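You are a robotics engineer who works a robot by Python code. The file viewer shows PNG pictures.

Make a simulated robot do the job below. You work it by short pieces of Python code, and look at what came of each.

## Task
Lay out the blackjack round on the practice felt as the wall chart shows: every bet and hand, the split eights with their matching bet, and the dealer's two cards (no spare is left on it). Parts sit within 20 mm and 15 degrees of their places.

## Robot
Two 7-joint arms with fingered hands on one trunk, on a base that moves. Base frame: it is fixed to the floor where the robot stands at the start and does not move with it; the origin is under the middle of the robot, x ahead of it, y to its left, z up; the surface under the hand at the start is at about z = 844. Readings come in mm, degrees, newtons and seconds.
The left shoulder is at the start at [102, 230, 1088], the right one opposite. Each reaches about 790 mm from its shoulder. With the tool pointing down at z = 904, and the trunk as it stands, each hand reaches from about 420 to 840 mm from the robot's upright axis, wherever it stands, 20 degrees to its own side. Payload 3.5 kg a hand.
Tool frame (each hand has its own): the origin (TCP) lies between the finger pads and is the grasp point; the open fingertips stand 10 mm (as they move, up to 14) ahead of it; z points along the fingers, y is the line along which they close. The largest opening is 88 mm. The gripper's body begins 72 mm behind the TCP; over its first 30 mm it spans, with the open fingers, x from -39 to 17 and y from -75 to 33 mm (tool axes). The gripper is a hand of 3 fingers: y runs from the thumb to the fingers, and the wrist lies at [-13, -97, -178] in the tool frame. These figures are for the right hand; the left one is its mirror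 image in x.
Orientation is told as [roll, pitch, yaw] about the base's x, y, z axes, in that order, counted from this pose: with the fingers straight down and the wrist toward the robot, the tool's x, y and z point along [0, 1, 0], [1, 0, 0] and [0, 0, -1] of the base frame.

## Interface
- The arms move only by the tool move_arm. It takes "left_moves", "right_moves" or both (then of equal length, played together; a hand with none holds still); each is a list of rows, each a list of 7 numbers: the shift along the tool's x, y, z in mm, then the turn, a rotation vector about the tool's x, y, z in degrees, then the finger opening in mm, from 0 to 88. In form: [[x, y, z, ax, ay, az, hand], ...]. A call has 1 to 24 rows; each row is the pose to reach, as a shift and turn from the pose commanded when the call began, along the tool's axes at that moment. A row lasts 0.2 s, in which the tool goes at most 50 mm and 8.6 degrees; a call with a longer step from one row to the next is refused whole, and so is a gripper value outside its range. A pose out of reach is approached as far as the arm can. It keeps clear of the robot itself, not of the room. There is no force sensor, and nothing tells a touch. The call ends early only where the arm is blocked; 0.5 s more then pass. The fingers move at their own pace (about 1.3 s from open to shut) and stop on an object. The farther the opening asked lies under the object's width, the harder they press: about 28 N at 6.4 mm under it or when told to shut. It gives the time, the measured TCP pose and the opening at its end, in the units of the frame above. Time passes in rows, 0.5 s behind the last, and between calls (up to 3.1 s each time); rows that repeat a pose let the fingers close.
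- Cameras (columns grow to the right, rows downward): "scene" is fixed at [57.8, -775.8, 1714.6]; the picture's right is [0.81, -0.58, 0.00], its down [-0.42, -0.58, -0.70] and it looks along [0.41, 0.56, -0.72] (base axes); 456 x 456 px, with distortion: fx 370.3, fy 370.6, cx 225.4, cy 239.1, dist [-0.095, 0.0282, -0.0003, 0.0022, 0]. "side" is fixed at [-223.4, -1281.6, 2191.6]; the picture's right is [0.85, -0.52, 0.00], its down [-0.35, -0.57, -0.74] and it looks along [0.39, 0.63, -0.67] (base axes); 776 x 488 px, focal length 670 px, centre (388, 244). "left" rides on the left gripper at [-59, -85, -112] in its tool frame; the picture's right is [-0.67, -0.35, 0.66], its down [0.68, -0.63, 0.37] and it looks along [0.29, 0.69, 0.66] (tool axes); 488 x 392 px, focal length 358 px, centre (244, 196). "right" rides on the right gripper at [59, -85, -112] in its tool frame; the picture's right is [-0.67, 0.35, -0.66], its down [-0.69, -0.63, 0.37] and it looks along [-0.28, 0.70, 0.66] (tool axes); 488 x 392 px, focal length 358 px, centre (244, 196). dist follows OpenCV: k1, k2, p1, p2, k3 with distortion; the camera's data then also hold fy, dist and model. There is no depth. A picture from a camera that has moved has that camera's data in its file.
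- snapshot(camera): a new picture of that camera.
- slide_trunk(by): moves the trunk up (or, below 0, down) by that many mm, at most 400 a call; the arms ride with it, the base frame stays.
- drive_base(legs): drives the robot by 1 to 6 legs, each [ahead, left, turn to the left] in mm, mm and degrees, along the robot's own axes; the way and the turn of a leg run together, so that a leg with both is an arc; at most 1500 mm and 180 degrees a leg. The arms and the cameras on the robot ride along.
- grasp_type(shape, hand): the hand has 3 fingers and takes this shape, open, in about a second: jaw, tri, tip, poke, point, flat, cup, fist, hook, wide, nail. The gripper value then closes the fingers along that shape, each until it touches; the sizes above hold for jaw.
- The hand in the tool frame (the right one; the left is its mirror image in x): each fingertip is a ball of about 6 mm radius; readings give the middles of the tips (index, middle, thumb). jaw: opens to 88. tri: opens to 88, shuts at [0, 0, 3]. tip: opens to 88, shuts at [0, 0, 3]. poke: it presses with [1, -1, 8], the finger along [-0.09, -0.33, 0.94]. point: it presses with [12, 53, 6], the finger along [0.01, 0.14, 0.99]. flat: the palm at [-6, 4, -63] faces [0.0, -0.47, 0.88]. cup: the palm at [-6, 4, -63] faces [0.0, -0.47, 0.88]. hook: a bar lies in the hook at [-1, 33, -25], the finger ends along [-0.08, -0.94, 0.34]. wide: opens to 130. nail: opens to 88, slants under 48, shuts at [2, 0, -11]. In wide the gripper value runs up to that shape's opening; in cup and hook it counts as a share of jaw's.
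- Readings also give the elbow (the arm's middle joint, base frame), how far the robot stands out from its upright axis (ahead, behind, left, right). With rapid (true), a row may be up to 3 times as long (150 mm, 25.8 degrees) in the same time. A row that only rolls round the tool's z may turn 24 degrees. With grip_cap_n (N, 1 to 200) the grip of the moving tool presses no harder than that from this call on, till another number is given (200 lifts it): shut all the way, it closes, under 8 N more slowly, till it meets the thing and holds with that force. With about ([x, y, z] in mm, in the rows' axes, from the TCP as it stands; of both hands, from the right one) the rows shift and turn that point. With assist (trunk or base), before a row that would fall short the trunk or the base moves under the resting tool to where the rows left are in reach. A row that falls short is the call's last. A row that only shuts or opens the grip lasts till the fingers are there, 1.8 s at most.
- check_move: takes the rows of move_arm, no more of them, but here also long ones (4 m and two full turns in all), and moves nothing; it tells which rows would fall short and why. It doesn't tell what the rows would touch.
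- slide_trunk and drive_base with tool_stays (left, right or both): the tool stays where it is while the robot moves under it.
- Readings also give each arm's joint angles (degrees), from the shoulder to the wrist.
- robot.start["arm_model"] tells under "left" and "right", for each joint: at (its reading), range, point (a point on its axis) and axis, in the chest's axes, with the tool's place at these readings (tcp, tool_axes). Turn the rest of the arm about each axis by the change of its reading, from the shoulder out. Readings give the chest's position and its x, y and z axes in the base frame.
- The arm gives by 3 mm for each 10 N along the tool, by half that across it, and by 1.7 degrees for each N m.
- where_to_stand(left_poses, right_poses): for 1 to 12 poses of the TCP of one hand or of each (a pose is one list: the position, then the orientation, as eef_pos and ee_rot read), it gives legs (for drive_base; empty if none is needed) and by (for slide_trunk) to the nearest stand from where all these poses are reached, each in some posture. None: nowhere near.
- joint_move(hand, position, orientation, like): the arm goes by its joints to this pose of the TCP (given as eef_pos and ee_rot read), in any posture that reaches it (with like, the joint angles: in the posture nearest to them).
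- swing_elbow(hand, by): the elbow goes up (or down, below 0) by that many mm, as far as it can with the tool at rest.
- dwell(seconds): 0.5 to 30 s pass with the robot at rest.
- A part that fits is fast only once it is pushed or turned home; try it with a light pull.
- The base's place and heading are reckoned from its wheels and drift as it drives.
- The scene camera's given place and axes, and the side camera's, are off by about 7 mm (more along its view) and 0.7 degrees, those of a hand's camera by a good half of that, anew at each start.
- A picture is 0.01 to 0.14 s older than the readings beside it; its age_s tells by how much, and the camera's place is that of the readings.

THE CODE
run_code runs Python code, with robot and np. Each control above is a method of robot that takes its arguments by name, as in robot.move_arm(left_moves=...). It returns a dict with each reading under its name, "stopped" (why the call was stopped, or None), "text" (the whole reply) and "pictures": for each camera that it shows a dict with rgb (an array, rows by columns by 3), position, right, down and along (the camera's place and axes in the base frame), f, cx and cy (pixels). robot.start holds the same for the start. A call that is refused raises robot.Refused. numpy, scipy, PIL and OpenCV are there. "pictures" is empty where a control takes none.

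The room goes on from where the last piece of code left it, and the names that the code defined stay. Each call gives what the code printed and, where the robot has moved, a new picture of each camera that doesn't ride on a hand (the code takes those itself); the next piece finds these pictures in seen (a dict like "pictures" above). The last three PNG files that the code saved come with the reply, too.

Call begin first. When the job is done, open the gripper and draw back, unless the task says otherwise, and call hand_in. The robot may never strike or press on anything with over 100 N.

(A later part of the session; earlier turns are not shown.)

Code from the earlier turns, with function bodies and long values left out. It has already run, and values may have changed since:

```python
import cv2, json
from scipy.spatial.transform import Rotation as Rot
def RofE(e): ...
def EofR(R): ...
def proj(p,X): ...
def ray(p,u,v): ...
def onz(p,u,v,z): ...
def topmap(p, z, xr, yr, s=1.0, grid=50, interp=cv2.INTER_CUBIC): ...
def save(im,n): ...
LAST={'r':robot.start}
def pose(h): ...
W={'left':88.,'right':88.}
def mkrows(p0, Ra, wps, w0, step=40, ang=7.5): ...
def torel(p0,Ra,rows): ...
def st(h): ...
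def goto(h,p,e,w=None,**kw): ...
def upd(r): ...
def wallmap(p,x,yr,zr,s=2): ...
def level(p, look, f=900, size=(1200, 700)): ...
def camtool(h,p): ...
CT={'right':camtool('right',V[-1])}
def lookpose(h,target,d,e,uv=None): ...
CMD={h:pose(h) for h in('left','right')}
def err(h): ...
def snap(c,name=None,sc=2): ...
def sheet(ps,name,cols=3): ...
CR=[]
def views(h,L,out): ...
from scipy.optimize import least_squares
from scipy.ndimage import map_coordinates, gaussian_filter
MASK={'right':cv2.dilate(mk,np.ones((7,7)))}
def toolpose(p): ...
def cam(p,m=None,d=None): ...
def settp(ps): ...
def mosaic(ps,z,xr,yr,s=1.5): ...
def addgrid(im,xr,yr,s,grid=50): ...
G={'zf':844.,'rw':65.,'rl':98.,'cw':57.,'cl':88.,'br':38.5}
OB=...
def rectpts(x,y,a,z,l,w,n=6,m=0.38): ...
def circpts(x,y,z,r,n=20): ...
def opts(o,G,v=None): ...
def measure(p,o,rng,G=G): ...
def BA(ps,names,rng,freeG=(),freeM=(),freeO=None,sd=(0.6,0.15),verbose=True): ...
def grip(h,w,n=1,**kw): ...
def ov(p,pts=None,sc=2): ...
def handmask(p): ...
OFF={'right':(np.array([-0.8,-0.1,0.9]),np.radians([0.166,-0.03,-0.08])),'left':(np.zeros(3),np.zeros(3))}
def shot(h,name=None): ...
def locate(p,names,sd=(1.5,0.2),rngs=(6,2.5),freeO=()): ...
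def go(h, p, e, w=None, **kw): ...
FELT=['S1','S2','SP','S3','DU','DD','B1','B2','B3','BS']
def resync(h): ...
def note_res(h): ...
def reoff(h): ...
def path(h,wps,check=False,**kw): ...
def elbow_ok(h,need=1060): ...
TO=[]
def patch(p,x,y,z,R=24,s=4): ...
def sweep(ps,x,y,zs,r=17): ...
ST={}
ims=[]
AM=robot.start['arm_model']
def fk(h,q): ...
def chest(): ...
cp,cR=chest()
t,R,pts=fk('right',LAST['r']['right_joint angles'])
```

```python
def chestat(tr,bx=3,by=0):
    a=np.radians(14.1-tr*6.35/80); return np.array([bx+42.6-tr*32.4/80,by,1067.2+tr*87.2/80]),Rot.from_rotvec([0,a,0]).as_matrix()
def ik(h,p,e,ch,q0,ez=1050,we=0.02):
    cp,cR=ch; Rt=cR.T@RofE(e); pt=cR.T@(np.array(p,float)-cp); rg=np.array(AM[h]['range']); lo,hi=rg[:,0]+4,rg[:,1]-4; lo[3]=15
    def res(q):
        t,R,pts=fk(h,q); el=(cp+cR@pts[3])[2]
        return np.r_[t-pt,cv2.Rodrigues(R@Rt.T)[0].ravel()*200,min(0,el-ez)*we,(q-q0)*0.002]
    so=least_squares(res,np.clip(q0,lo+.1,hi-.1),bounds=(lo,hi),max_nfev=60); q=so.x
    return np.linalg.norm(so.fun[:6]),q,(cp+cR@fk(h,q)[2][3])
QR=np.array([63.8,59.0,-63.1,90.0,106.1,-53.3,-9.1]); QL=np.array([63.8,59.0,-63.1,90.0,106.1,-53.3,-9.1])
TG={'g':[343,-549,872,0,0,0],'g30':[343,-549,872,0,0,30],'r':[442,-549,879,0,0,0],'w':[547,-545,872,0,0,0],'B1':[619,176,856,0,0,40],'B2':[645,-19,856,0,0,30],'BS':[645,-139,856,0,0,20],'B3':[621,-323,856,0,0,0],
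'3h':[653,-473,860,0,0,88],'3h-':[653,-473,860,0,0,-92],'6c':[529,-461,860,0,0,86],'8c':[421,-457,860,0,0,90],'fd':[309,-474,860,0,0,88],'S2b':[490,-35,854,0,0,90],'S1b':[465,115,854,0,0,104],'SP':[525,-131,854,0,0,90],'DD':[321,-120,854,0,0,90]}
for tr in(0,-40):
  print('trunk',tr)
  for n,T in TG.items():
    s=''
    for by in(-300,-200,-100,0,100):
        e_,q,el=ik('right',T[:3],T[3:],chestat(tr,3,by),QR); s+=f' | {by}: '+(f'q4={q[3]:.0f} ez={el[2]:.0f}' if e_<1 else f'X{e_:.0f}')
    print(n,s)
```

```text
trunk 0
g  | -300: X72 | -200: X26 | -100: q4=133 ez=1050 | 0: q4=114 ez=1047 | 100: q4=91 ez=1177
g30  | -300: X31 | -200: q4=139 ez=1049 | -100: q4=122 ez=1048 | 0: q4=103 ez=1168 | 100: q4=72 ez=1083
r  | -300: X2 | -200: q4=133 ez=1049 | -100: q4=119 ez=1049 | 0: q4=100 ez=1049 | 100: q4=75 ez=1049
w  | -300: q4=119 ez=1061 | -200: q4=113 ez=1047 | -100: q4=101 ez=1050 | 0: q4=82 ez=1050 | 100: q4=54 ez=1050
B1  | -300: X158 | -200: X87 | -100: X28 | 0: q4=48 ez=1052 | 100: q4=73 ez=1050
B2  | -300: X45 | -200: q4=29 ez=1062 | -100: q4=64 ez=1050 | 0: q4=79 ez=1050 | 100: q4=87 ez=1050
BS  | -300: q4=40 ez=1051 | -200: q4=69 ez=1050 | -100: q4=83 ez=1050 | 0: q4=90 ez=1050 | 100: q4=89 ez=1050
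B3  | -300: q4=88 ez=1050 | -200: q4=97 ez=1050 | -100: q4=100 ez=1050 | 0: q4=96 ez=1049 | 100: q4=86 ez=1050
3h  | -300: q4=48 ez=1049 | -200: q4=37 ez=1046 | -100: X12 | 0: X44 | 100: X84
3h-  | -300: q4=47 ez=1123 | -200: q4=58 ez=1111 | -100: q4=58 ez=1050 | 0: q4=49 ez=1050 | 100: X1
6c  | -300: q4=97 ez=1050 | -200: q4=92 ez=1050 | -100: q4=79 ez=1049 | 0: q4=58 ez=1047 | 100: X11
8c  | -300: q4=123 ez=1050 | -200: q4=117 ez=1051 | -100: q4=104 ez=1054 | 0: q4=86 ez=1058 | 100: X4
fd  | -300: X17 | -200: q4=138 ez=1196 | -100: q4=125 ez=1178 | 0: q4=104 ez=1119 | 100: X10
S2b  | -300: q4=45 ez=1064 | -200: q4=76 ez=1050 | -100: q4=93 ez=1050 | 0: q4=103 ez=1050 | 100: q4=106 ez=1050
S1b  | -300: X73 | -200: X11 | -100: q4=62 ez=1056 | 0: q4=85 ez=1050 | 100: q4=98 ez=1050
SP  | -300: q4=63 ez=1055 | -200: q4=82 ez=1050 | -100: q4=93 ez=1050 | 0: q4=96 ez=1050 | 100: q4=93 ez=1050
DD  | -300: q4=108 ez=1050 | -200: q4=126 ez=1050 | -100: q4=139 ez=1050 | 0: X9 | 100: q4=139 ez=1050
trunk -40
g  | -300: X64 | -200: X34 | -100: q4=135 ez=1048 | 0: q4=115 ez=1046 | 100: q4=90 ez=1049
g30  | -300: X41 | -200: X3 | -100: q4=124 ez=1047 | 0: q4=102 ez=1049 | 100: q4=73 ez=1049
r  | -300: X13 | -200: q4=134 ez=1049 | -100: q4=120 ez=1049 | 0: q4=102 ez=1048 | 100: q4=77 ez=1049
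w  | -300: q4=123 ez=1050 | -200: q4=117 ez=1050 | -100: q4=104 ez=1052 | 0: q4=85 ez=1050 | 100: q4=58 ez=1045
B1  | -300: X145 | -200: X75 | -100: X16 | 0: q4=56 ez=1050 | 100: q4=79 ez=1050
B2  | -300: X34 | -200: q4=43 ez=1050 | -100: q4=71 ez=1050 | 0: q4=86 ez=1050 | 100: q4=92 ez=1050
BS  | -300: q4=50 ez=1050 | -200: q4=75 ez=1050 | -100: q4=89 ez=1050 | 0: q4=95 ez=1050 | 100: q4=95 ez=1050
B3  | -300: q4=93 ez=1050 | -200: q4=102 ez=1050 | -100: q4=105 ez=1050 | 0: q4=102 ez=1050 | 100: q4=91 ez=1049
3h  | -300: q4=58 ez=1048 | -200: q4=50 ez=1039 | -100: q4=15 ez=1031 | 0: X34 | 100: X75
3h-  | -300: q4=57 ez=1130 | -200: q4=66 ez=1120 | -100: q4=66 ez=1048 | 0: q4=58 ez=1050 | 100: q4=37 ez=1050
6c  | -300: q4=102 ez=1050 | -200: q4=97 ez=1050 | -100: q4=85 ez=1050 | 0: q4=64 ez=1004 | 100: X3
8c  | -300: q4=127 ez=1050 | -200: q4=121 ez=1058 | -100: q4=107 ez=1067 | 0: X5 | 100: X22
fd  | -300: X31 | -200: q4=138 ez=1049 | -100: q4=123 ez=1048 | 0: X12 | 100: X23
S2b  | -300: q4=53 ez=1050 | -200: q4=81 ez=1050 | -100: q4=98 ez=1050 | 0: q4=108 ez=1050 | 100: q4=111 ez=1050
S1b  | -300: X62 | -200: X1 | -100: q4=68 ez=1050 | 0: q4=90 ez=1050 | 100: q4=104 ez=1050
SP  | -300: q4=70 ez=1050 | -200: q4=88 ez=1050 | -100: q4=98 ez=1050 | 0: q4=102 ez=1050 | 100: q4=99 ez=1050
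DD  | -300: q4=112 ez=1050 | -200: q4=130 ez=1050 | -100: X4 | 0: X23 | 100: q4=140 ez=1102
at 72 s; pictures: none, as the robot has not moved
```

```python
# chip templates (6-fold averaged)
def rot6(a):
    c=(a.shape[0]-1)/2; return np.mean([cv2.warpAffine(a,cv2.getRotationMatrix2D((c,c),60*k,1),a.shape[::-1]) for k in range(6)],0)
TM={}
for n,p,xy in[('g',CR[2],(342.8,-549.5)),('r',CR[1],(441.6,-549.1)),('w',CR[3],(546.8,-544.6))]:
    z=ST[n][2]
    def f(v):
        im,ok,rr=patch(p,v[0],v[1],z,22,4); a=gaussian_filter(im[...,1].astype(np.float32),1.0); return (a-rot6(a))[(rr>11.5)&(rr<18.5)]
    from scipy.optimize import minimize
    so=minimize(lambda v:(f(v)**2).mean(),xy,method='Nelder-Mead',options=dict(initial_simplex=np.array(xy)+[[0,0],[.5,0],[0,.5]],xatol=.02,fatol=1))
    im,ok,rr=patch(p,*so.x,z,22,4); TM[n]=rot6(im[...,1].astype(np.float32)); ST[n][:2]=so.x; print(n,so.x,so.fun)
_r,_a=np.meshgrid(np.arange(11.2,19.01,0.65),np.radians(np.arange(0,360,4.)))
PX,PY=(_r*np.cos(_a)).ravel(),(_r*np.sin(_a)).ravel()
def tmpl(n,th):
    c,s=np.cos(np.radians(th)),np.sin(np.radians(th)); x=c*PX+s*PY; y=-s*PX+c*PY
    return map_coordinates(TM[n],[88-4*x,88-4*y],order=1)
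def chipsample(p,c,x,y,z):
    uv=proj(c,np.stack([x+PX,y+PY,np.full_like(PX,z)],1))
    if 'g' not in p: p['g']=gaussian_filter(p['rgb'][...,1].astype(float),0.7)
    ins=(uv[:,0]>1)&(uv[:,0]<486)&(uv[:,1]>1)&(uv[:,1]<390); u=np.clip(uv,0,[487,391]).astype(int)
    return map_coordinates(p['g'],[uv[:,1],uv[:,0]],order=1),ins&(p.get('mask',MASK[p['hand']])[u[:,1],u[:,0]]==0)
def nz(a): a=a-a.mean(-1,keepdims=True); return a/(a.std(-1,keepdims=True)+1e-6)
def findchip(ps,n,x,y,z,rng=5,freez=False):
    ps=ps if isinstance(ps,list) else [ps]; cs=[cam(p) for p in ps]
    ths=np.arange(0,60,4.); TT=np.array([tmpl(n,t) for t in ths]); best=(-2,)
    for dx in np.arange(-rng,rng+.1,1.):
        for dy in np.arange(-rng,rng+.1,1.):
            a,ok=chipsample(ps[0],cs[0],x+dx,y+dy,z)
            if ok.mean()<0.3: continue
            sc=(nz(TT[:,ok])*nz(a[ok])).mean(1); k=sc.argmax()
            if sc[k]>best[0]: best=(sc[k],x+dx,y+dy,ths[k])
    if best[0]<-1: return np.array([x,y,z]),0,0
    oks=[chipsample(p,c,best[1],best[2],z)[1] for p,c in zip(ps,cs)]
    def res(v):
        T=tmpl(n,v[2]); return np.concatenate([nz(chipsample(p,c,best[1]+v[0],best[2]+v[1],z+(v[3] if freez else 0))[0][ok])-nz(T[ok]) for p,c,ok in zip(ps,cs,oks) if ok.mean()>.3])
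    def jac(v): return np.stack([(res(v+e)-res(v-e))/0.3 for e in np.eye(len(v))*0.15],1)
    so=least_squares(res,[0,0,best[3]]+([0] if freez else []),jac=jac,max_nfev=20); v=so.x
    return np.array([best[1]+v[0],best[2]+v[1],z+(v[3] if freez else 0)]),round(1-(so.fun**2).mean()/2,3),round(oks[0].mean(),2)
for n,ids in[('g',[2,0]),('r',[1,0,2,5]),('w',[3,0,1,4,5])]:
    print(n,findchip([CR[i] for i in ids],n,*ST[n],freez=True),findchip(CR[ids[1]],n,*ST[n],freez=True))
go('right',[520,-300,1040],[0,0,30]); st('right')
r=upd(robot.slide_trunk(by=-80)); resync('left'); resync('right'); st('right'); st('left'); print(r['chest position'])
elbow_ok('right',1120)
go('right',[400,-480,960],[0,0,20],52); st('right')
go('right',[343,-549,925],[0,0,20],52); st('right'); reoff('right')
p=shot('right'); save(ov(p),'r1')
```

```text
g [ 342.28414707 -549.60853386] 7.328030109405518
r [ 441.5102993  -548.84432087] 16.068912506103516
w [ 545.47840523 -545.0312088 ] 8.711113929748535
g (array([ 342.19789885, -549.68855233,  869.7871144 ]), np.float64(0.967), np.float64(1.0)) (array([ 342.5144446 , -549.91659661,  869.26477076]), np.float64(0.957), np.float64(1.0))
r (array([ 441.44861049, -548.84582179,  876.38366123]), np.float64(0.964), np.float64(1.0)) (array([ 440.75566747, -548.78330271,  876.73964076]), np.float64(0.926), np.float64(1.0))
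w (array([ 545.56516585, -545.07142071,  869.72629321]), np.float64(0.96), np.float64(1.0)) (array([ 555.65431156, -546.59776932,  864.05141477]), np.float64(0.914), np.float64(1.0))
right [519.7, -300.0, 1040.1] [-0.2, -0.4, 30.1] w 56.4 j [73.3, 89.5, -57.9, 107.6, 111.9, -62.8, 24.9] elb [192.6, -508.1, 1211.2]
right [517.5, -300.1, 961.7] [-0.2, -0.4, 30.0] w 56.4 j [65.4, 95.8, -39.7, 115.0, 113.6, -67.0, 29.3] elb [197.4, -518.0, 1113.8]
left [379.4, 441.7, 1082.1] [0.1, -0.1, 0.0] w 87.8 j [68.8, 146.1, -48.1, 120.4, 145.1, -60.9, 20.9] elb [-8.4, 451.8, 1243.4]
[46.5, -0.7, 1064.3]
elbow 1113.8 -> 1161.9 (array([ 1.1, -0.3, -1.6]), array([0.16, 0.32, 0.1 ]))
right [402.2, -481.9, 959.1] [0.3, 0.2, 20.1] w 51.1 j [102.6, 131.7, -94.5, 114.9, 133.9, -57.5, -7.5] elb [28.4, -511.9, 1159.3]
right [345.4, -551.9, 923.9] [0.3, 0.3, 20.1] w 51.1 j [106.5, 139.7, -106.3, 107.6, 141.9, -60.4, -27.4] elb [-13.1, -502.4, 1142.6]
at 80 s; pictures: scene, side, r1.png
```

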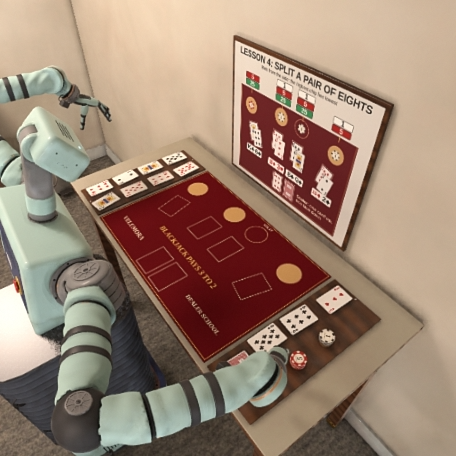

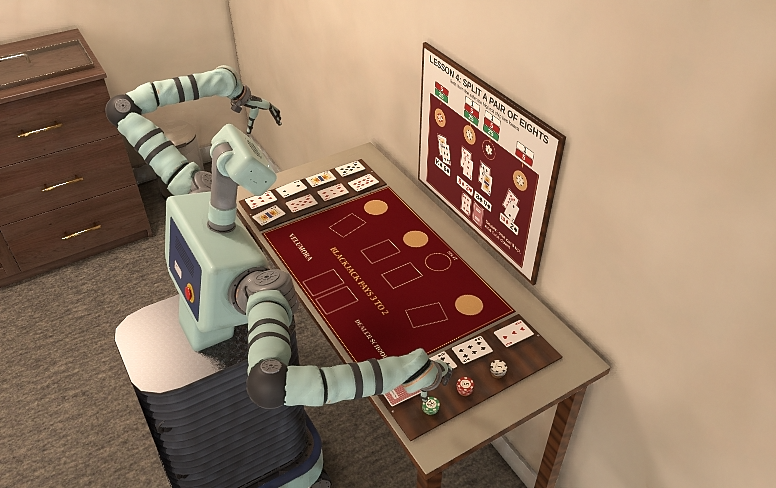

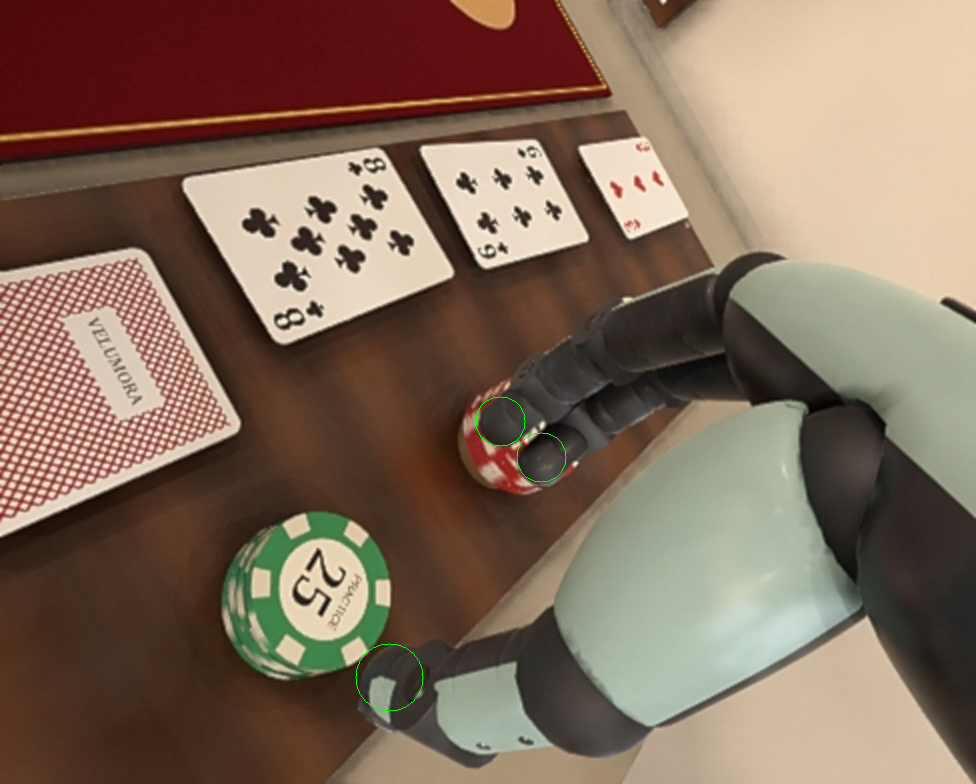

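```python
RC=['3h','6c','8c','fd']
ONTABLE=FELT+RC
def truepose(p):
    t,R=p['tp']; d=p.get('d',np.zeros(6)); return t+d[:3],Rot.from_rotvec(np.radians(d[3:])).as_matrix()@R
def vis(h,names=None,name=None,sd=(2.0,0.25),rngs=(8,4,2.5),show=True,extra=None):
    p=shot(h)
    if extra is not None: p['mask']=p['mask']|extra(p)
    so=locate(p,names or ONTABLE,sd=sd,rngs=rngs); t,R=truepose(p)
    OFF[h]=(t-CMD[h][0],Rot.from_matrix(R@CMD[h][1].T).as_rotvec())
    cov=np.linalg.inv(so.jac.T@so.jac)
    if show: print('vis',t.round(2),EofR(R).round(2),'read',p['read'][0],'n',len(so.fun)-12,'med',round(np.median(np.abs(so.fun[:-12]))*.5,2),'sd',np.sqrt(np.diag(cov))[:3].round(2),'w',p['w'])
    if name: save(ov(p),name)
    return p
p=vis('right')
for n in RC:
    m=measure(p,OB[n],4)
    if len(m): X=opts(OB[n],G)[0]; print(n,len(m),(((proj(cam(p),X[m[:,0].astype(int)])-m[:,1:3])*m[:,3:5]).sum(1)).std().round(2))
c=findchip(p,'g',*ST['g']); print(c)
def tcp_for(c,yaw,off,z):
    R=RofE([0,0,yaw]); t=np.array([c[0],c[1],0])-R@np.array([off[0],off[1],0]); t[2]=z; return t
CO=(-1.5,-0.5)
tg=tcp_for(c[0],20,CO,869.75+2.6+0.2)
go('right',tg+[0,0,14],[0,0,20],step=15); p=vis('right',name='r1'); print(findchip(p,'g',*ST['g']))
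go('right',tg+[0,0,3],[0,0,20],step=6); p=vis('right'); print(findchip(p,'g',*ST['g']))
go('right',tg,[0,0,20]); p=vis('right',name='r2'); print(findchip(p,'g',*ST['g']),tg,p['tips'])
```

```text
vis [ 345.5  -550.33  924.53] [ 0.2   0.27 20.19] read [ 345.4 -551.9  923.9] n 89 med 0.11 sd [0.21 0.18 0.5 ] w 51.1
3h 24 0.13
6c 24 0.08
8c 24 0.14
fd 12 0.07
(array([ 342.32899285, -549.91419407,  869.8       ]), np.float64(0.987), np.float64(0.91))
vis [ 340.96 -546.91  886.99] [ 0.13  0.31 20.19] read [ 340.7 -547.6  885.7] n 69 med 0.11 sd [0.26 0.11 0.49] w 51.1
(array([ 342.36381746, -549.98353369,  869.8       ]), np.float64(0.971), np.float64(0.68))
vis [ 342.67 -548.58  875.94] [ 0.02 -0.17 19.73] read [ 341.9 -549.8  875. ] n 62 med 0.05 sd [0.27 0.1  0.47] w 51.1
(array([ 342.62565802, -550.18509988,  869.8       ]), np.float64(0.961), np.float64(0.69))
vis [ 342.19 -549.23  871.65] [-2.000e-02  1.300e-01  2.017e+01] read [ 341.  -549.   871.4] n 59 med 0.07 sd [0.27 0.09 0.47] w 51.1
(array([ 342.33152935, -550.05321052,  869.8       ]), np.float64(0.965), np.float64(0.72)) [ 342.28580895 -548.33364507  872.55      ] [[  4.9  31.7   2.8]
 [ -9.2  32.7   2.3]
 [  1.  -32.8   2.5]]
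at 82 s; pictures: scene, side, r1.png, r2.png
```

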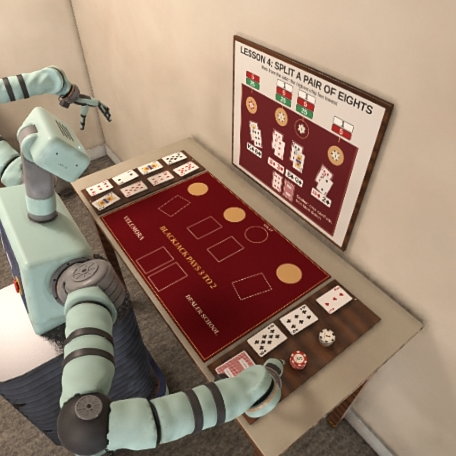

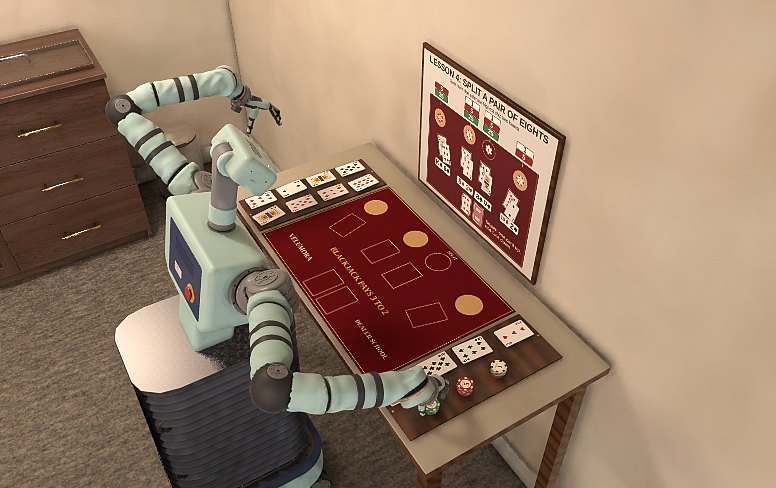

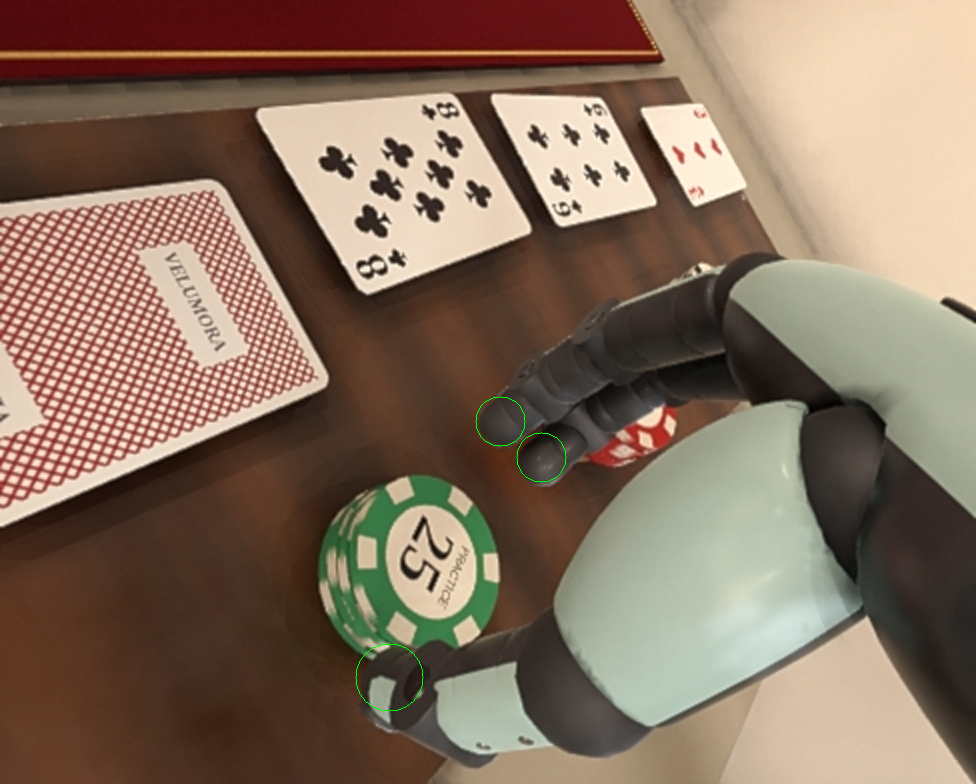

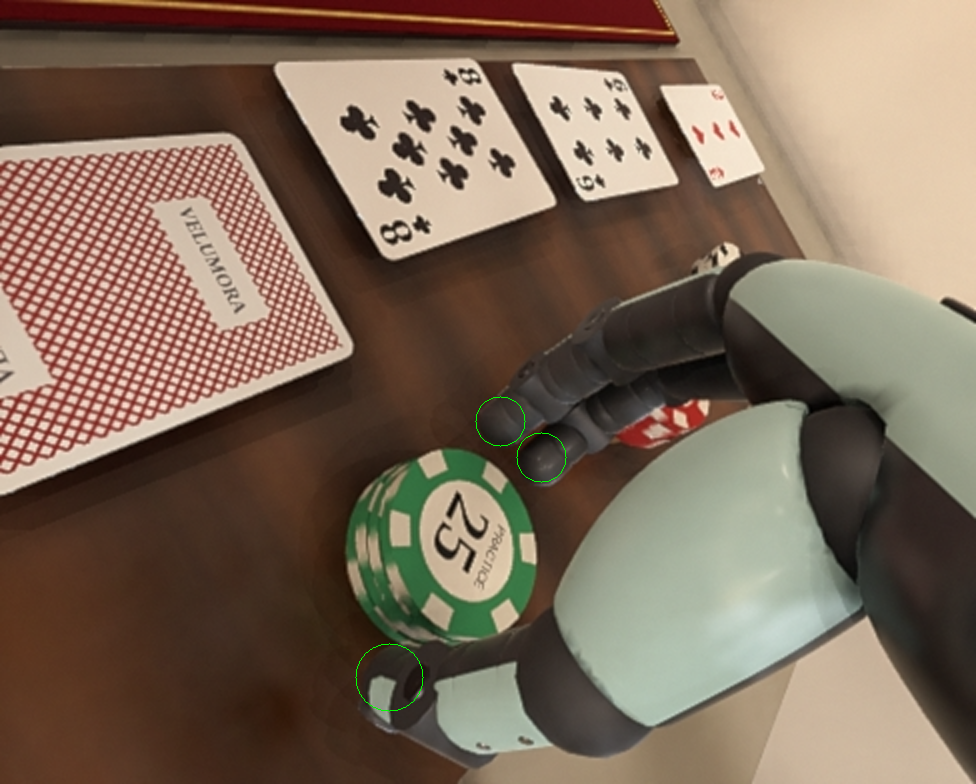

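```python
def servo(h,tg,e,tol=(0.8,0.35),n=5,**kw):
    for i in range(n):
        go(h,tg,e,step=6); p=vis(h,**kw); t,R=truepose(p); d=t-tg
        if np.hypot(*d[:2])<tol[0] and abs(d[2])<tol[1]: break
    return p
p=servo('right',tg,[0,0,20])
r=grip('right',0,grip_cap_n=4); print(r['right_width'],r['right_fingertips'],r['time_s'])
r=grip('right',0,3); print(r['right_width'],r['right_fingertips'],r['time_s'])
p=vis('right',name='r1'); print(findchip(p,'g',*ST['g']))
```

```text
vis [ 342.34 -548.55  872.68] [1.000e-02 7.000e-02 2.006e+01] read [ 341.4 -547.8  871.3] n 60 med 0.05 sd [0.27 0.09 0.47] w 51.1
33.0 [[5.0, 22.3, 3.2], [-9.3, 21.5, 2.6], [-0.4, -24.8, 3.1]] 84.2
34.1 [[5.5, 21.2, 2.7], [-9.5, 20.6, 3.7], [-0.4, -25.7, 2.3]] 84.9
vis [ 342.35 -548.21  873.32] [ 0.03  0.09 20.06] read [ 342.1 -548.8  872.9] n 61 med 0.05 sd [0.27 0.09 0.46] w 34.1
(array([ 341.71205338, -550.76011865,  869.8       ]), np.float64(0.965), np.float64(0.43))
at 85 s; pictures: scene, side, r1.png
```

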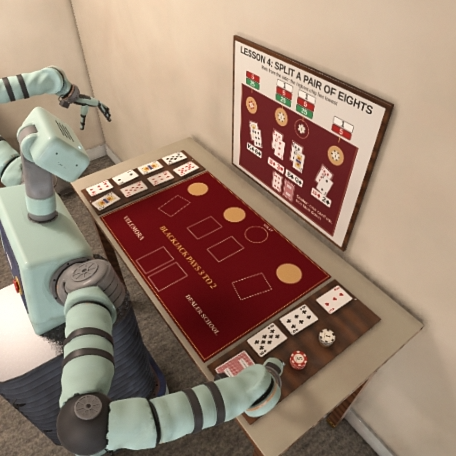

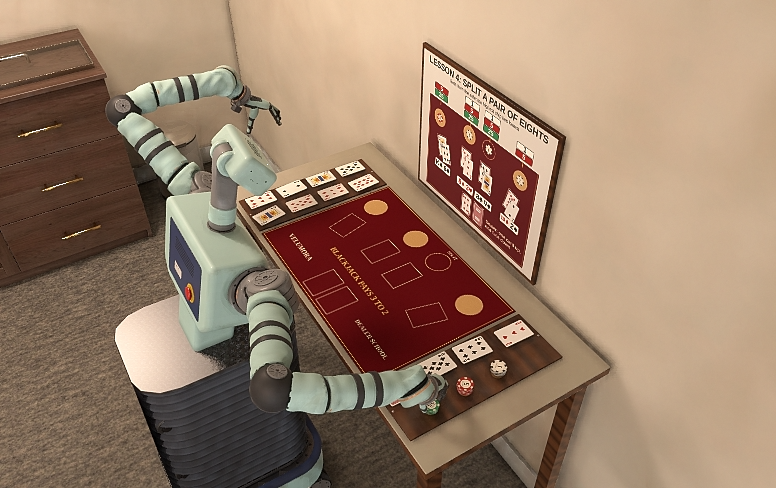

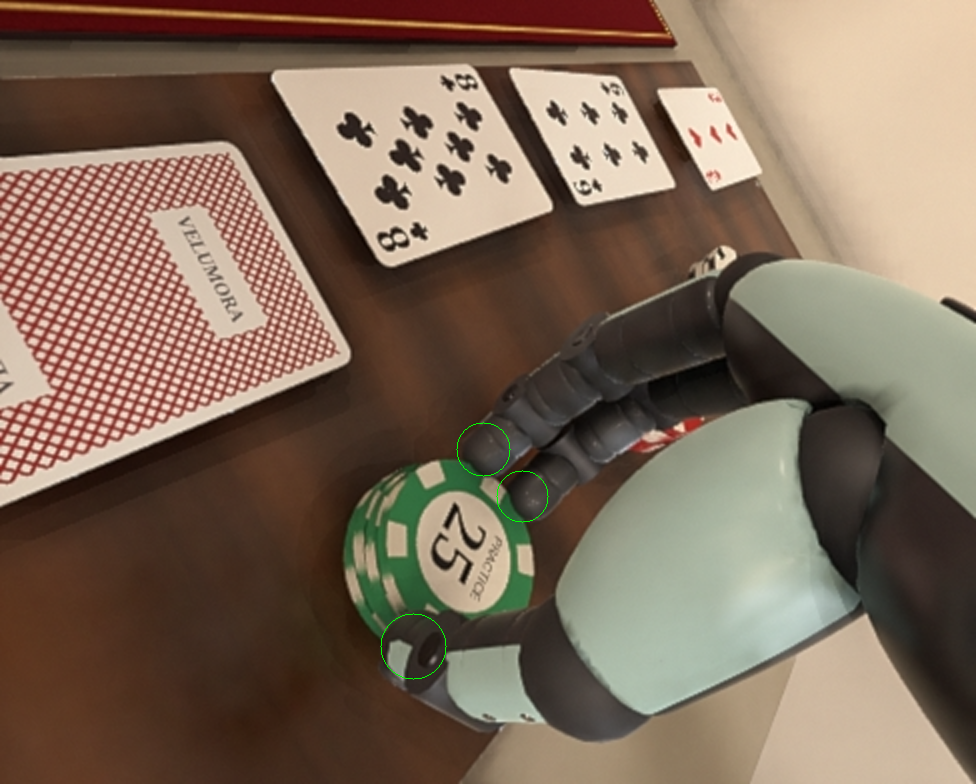

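```python
def up(h,dz,step=4,w=None):
    p,R=CMD[h]; return path(h,[(p+[0,0,dz],R,W[h] if w is None else w)],step=step)
r=up('right',6,2); print(r['right_width'],r['right_fingertips'])
p=vis('right',name='r1')
r=up('right',20,5); print(r['right_width'],r['right_fingertips'])
p=vis('right',name='r2')
```

```text
31.1 [[4.8, 19.9, 3.1], [-9.7, 20.2, 2.3], [0.1, -20.8, 2.0]]
vis [ 341.96 -548.28  879.3 ] [2.000e-02 1.000e-01 2.007e+01] read [ 341.3 -548.6  878.1] n 62 med 0.06 sd [0.27 0.1  0.48] w 31.1
9.3 [[5.0, 10.0, 3.4], [-9.9, 8.1, 3.1], [0.2, -10.8, 2.0]]
vis [ 342.08 -547.97  899.35] [-0.05  0.06 20.02] read [ 341.7 -547.4  897.4] n 73 med 0.1 sd [0.24 0.14 0.51] w 9.3
at 87 s; pictures: scene, side, r1.png, r2.png
```

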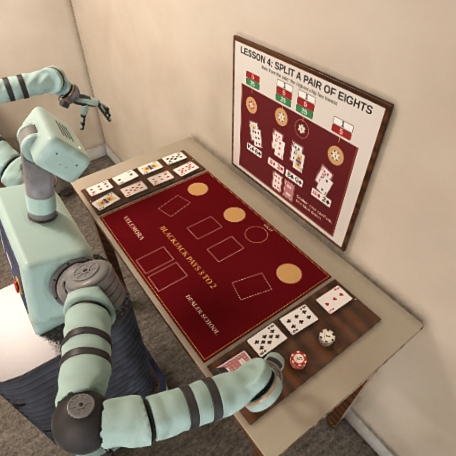

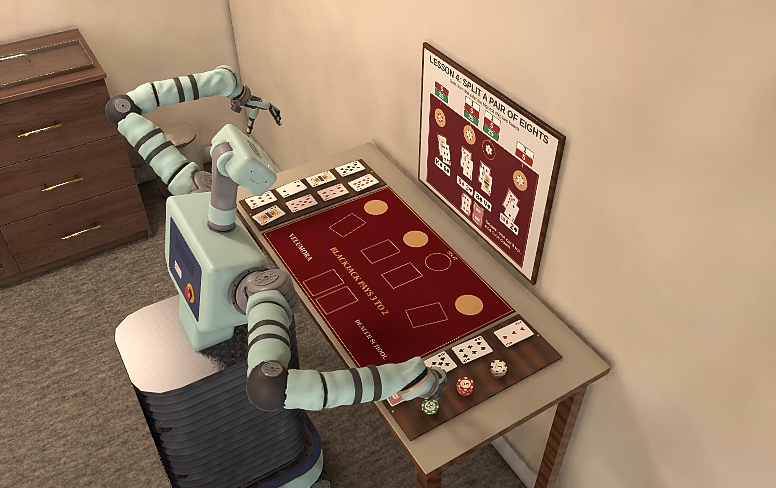

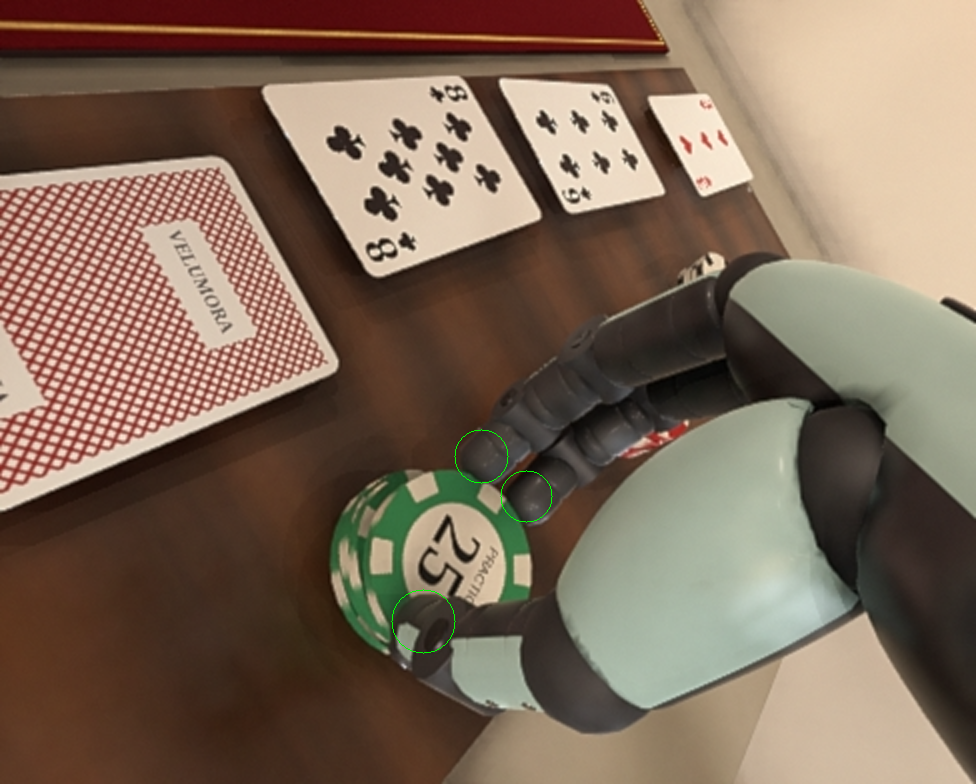

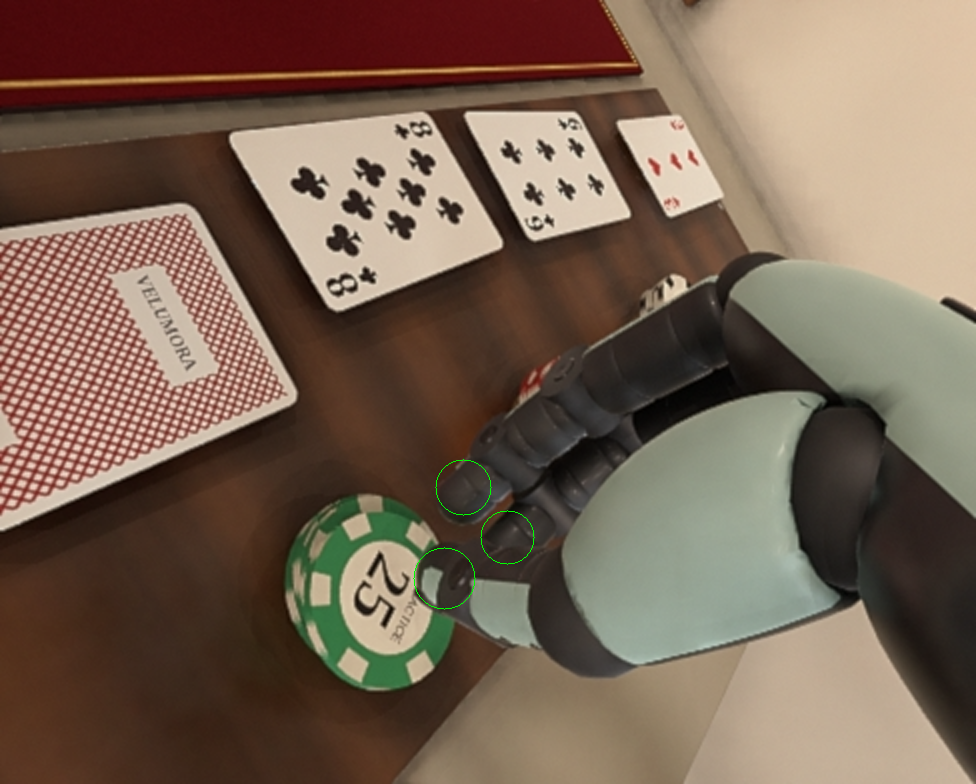

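```python
grip('right',58); up('right',15,8); p=vis('right',name='r1'); c=findchip(p,'g',*ST['g'],rng=8); print(c,findchip(p,'g',*c[0],rng=1,freez=True))
```

```text
vis [ 341.77 -547.93  913.93] [-0.12  0.09 20.03] read [ 341.  -547.6  912.5] n 79 med 0.1 sd [0.23 0.18 0.54] w 57.6
(array([ 337.09370824, -553.53849907,  869.8       ]), np.float64(0.987), np.float64(0.73)) (array([ 336.73032383, -553.43113576,  870.40216077]), np.float64(0.988), np.float64(0.73))
at 89 s; pictures: scene, side, r1.png
```

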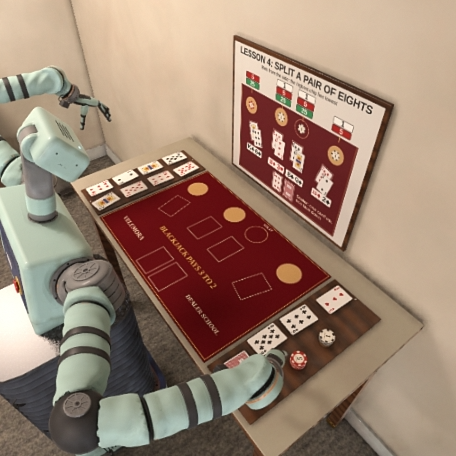

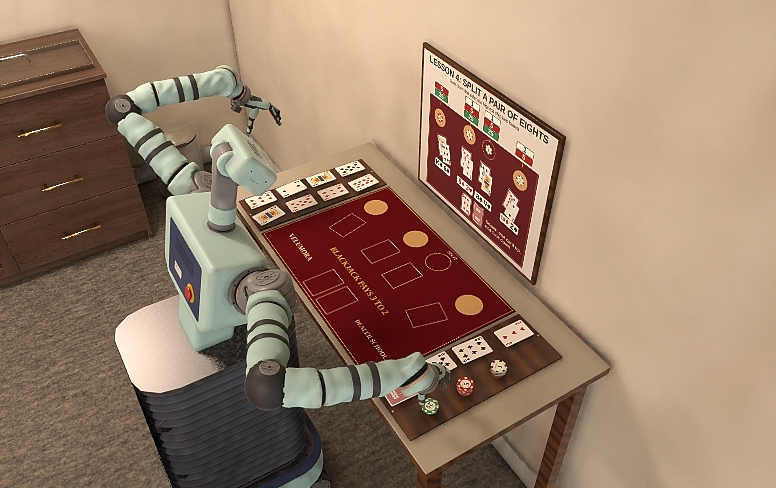

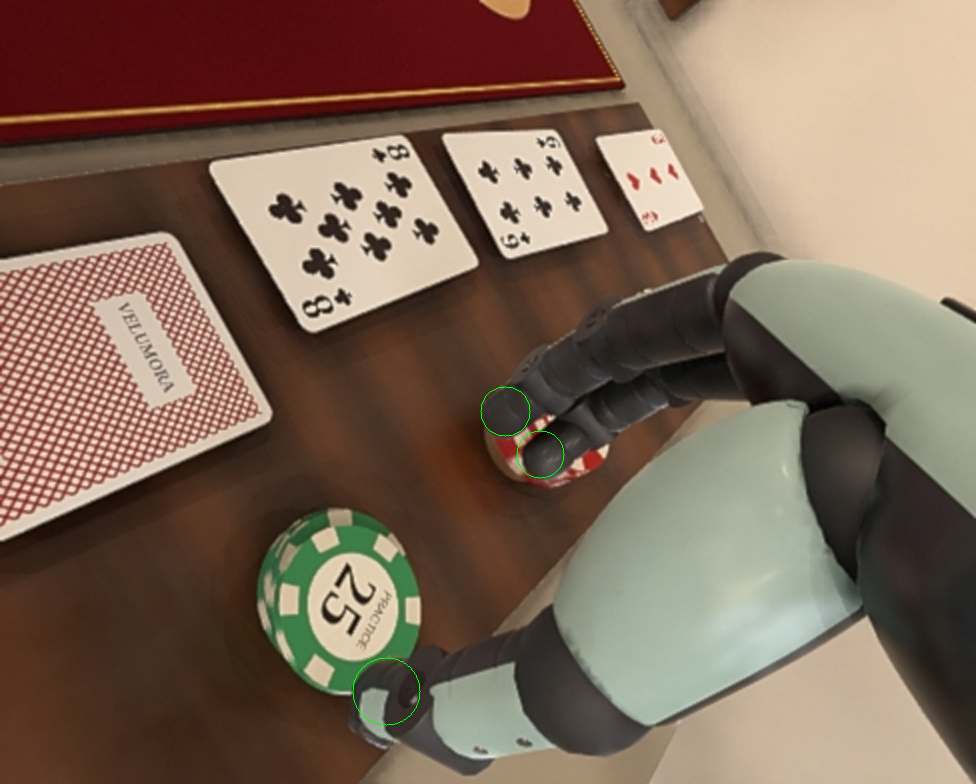

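```python
ST['g_top']=c[0]
up('right',100,30)
go('right',[500,-300,1050],[0,0,45],39); st('right')
go('right',[580,-90,1080],[0,0,90],39); st('right')
# left pose
e=[0,-42,0]; q=lookpose('left',[580,-90,1080],205,e,uv=(330,105)); print(q)
c_,A_=CT['left']; print('cam',q+RofE(e)@c_)
wp=[([420,250,1100],RofE([0,-20,0]),0),(q+[-40,60,0],RofE(e),0),(q,RofE(e),0)]
print(path('left',wp,check=True)['text'])
```

```text
right [501.4, -298.8, 1049.2] [-0.1, 0.1, 44.8] w 38.6 j [108.5, 100.7, -75.9, 108.2, 139.4, -74.0, 8.1] elb [187.8, -508.0, 1171.7]
right [580.3, -88.6, 1078.7] [-0.2, 0.1, 89.8] w 38.9 j [111.6, 53.1, -66.0, 69.0, 155.7, -98.2, -14.4] elb [372.0, -351.2, 1168.1]
[ 513.99567003  -21.34291773 1057.80317758]
cam [ 375.26871157  -80.54291773 1084.54567174]
left hand would fall short: row 10, 11, 12, 13 (row 10: joint 2 at its end (1 is at the shoulder); short by 36.0 mm and 4.0 degrees; another posture of the arm reaches the last pose; with assist the robot looks for a place from which the rows are in reach)
left fingertips at the last pose, as now bent (base frame): [[552.0, -27.0, 1088.0], [554.0, -13.0, 1088.0], [478.0, -22.0, 1023.0]]
at 95 s; pictures: scene, side
```

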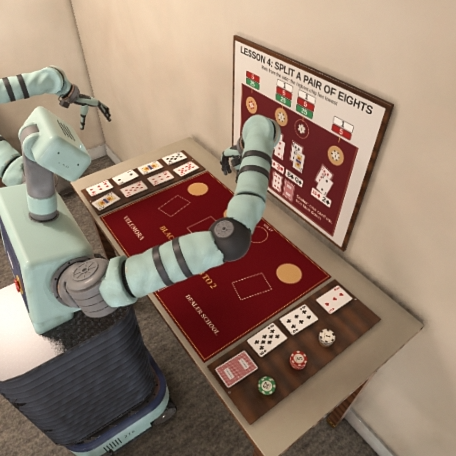

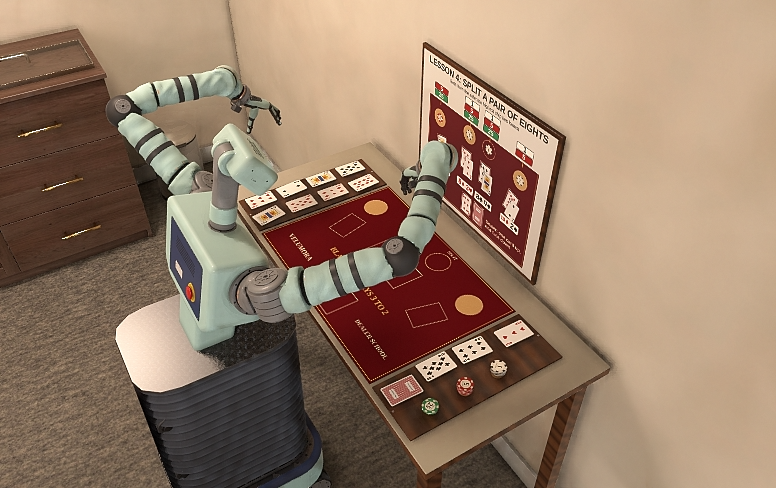

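```python
go('right',[580,-90,1080],[0,0,45],39); st('right')
e=[0,-42,-45]; q=lookpose('left',[580,-90,1080],210,e,uv=(330,105)); print(q)
wp=[([480,300,1080],RofE([0,-20,-30]),0),(q+[-20,90,0],RofE(e),0),(q,RofE(e),0)]
c=path('left',wp,check=True)['text']; print(c)
if c.startswith('every'):
    path('left',wp[:2]); st('left'); path('left',wp[2:],step=20); st('left')
    pl=shot('left'); save(level(cam(pl),[580,-90,1085],2200,(1200,800)),'lv'); save(ov(pl),'l1')
```

```text
right [581.0, -88.9, 1078.2] [-0.2, -0.2, 45.0] w 38.9 j [119.0, 63.2, -77.2, 91.2, 125.4, -74.5, 33.1] elb [337.8, -383.3, 1201.0]
[ 578.50798121    8.91399896 1057.91404762]
every row is in reach
left fingertips at the last pose, as now bent (base frame): [[602.0, -22.0, 1088.0], [613.0, -13.0, 1088.0], [553.0, 34.0, 1023.0]]
left [559.1, 97.8, 1056.6] [-0.2, -41.5, -45.0] w 15.7 j [74.8, 76.7, -43.9, 123.2, 63.4, -33.2, 50.8] elb [279.4, 483.3, 1076.3]
left [578.8, 9.3, 1057.7] [-0.3, -41.7, -44.9] w 0.0 j [81.4, 57.1, -46.5, 116.4, 54.9, -47.5, 59.8] elb [352.1, 408.7, 1046.8]
at 101 s; pictures: scene, side, lv.png, l1.png
```

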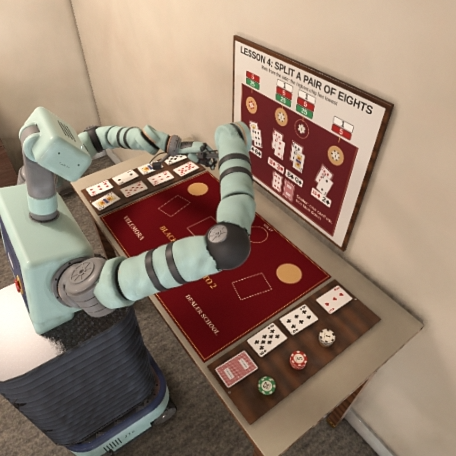

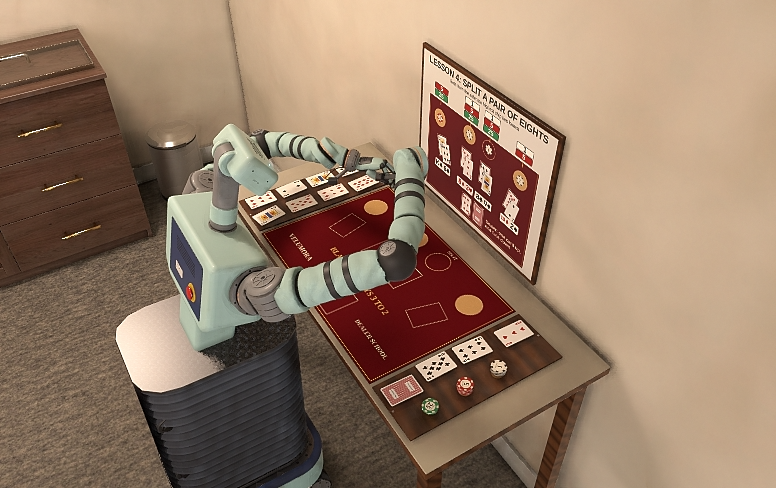

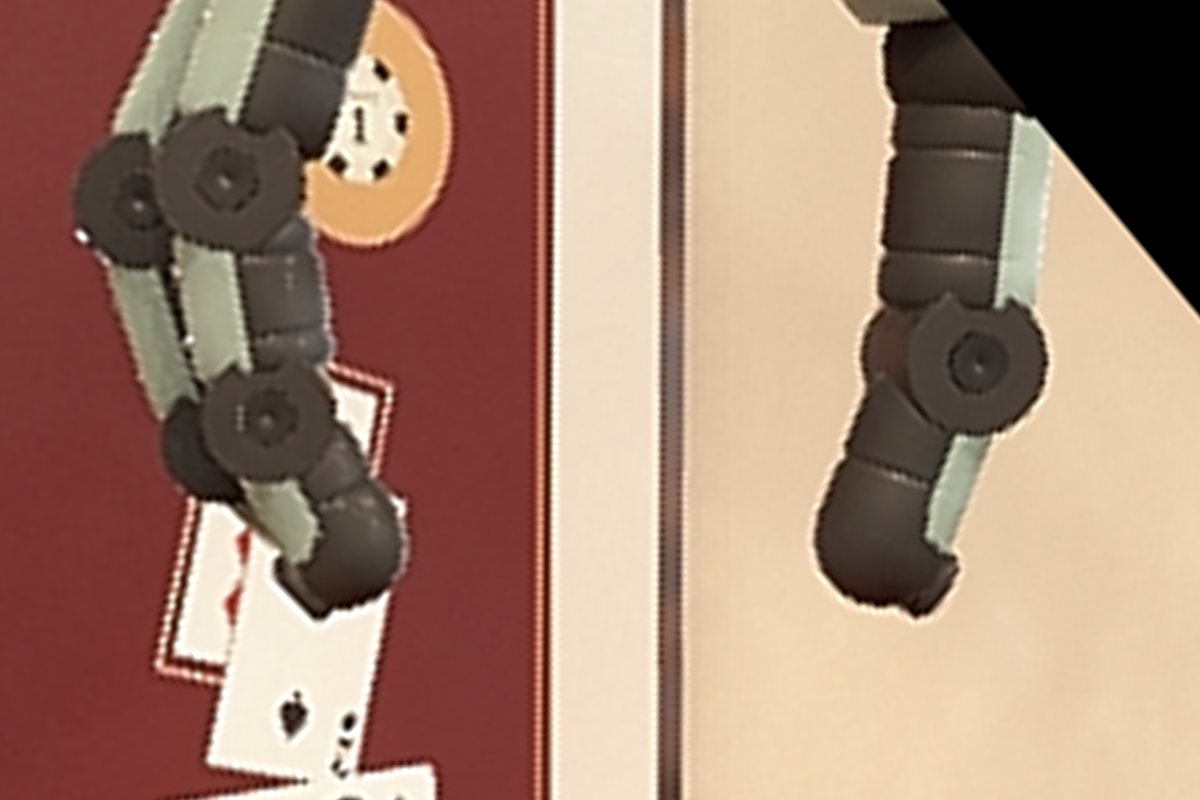

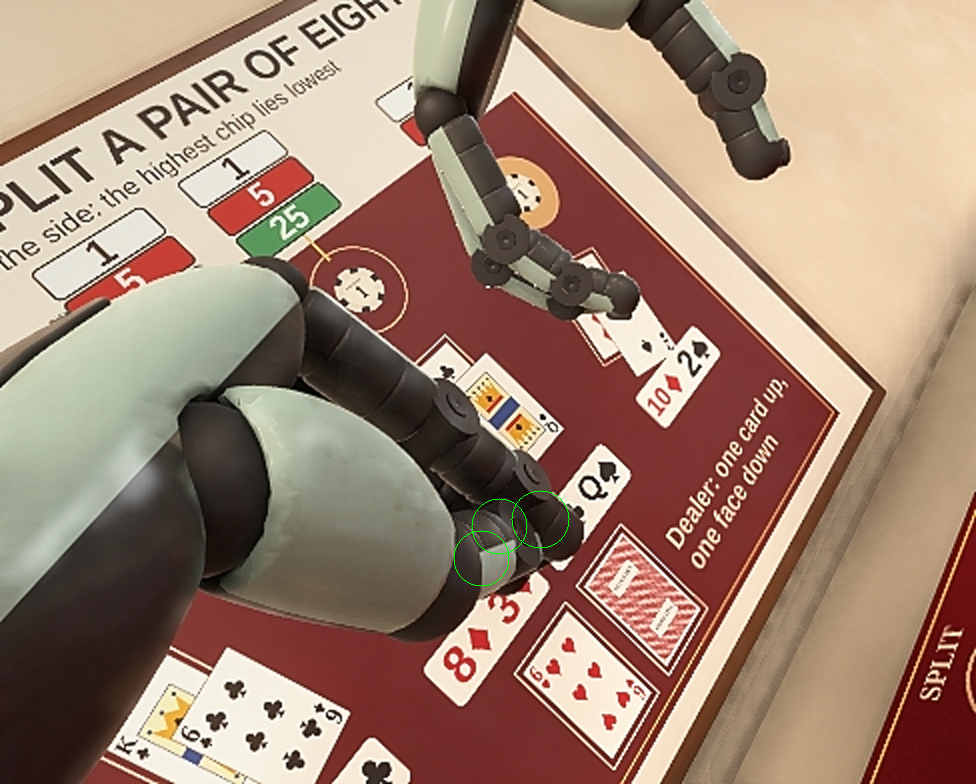

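```python
SV=[pl]
for w in(56,64,36):
    grip('right',w,2,grip_cap_n=200); q=shot('left'); SV.append(q); print(LAST['r']['right_width'],LAST['r']['right_fingertips'])
def sideview(q):
    t,R=pose('right'); c=cam(q); ys=np.arange(55,-55,-1/8); zs=np.arange(-25,20,1/8); Y,Z=np.meshgrid(ys,zs)
    X=t+np.stack([0*Y+2,Y,Z],-1)@R.T; uv=proj(c,X).astype(np.float32); im=cv2.remap(q['rgb'],uv[...,0],uv[...,1],cv2.INTER_CUBIC)
    for z in range(-20,20,5): cv2.line(im,(0,(z+25)*8),(879,(z+25)*8),(0,255,255),1); cv2.putText(im,str(z),(2,(z+25)*8-2),0,.4,(0,255,255))
    return im
sheet([sideview(q) for q in SV],'sheet',2)
go('left',CMD['left'][0]+[-20,90,0],e); path('left',[([480,300,1080],RofE([0,-20,-30]),88),([420,430,1060],RofE([0,0,-30]),88)]); st('left')
```

```text
54.6 [[4.7, 34.4, 3.2], [-9.9, 34.0, 2.3], [-0.4, -34.5, 2.5]]
62.3 [[5.0, 37.5, 2.7], [-10.1, 37.5, 3.3], [-0.1, -38.1, 3.0]]
33.4 [[4.6, 24.3, 4.8], [-9.1, 24.2, 4.1], [-0.1, -24.0, 3.0]]
left [420.6, 430.8, 1059.9] [-0.2, 0.2, -30.1] w 83.4 j [78.9, 127.9, -56.4, 109.7, 153.1, -71.7, -5.5] elb [54.9, 501.7, 1202.6]
at 109 s; pictures: scene, side, sheet.png
```

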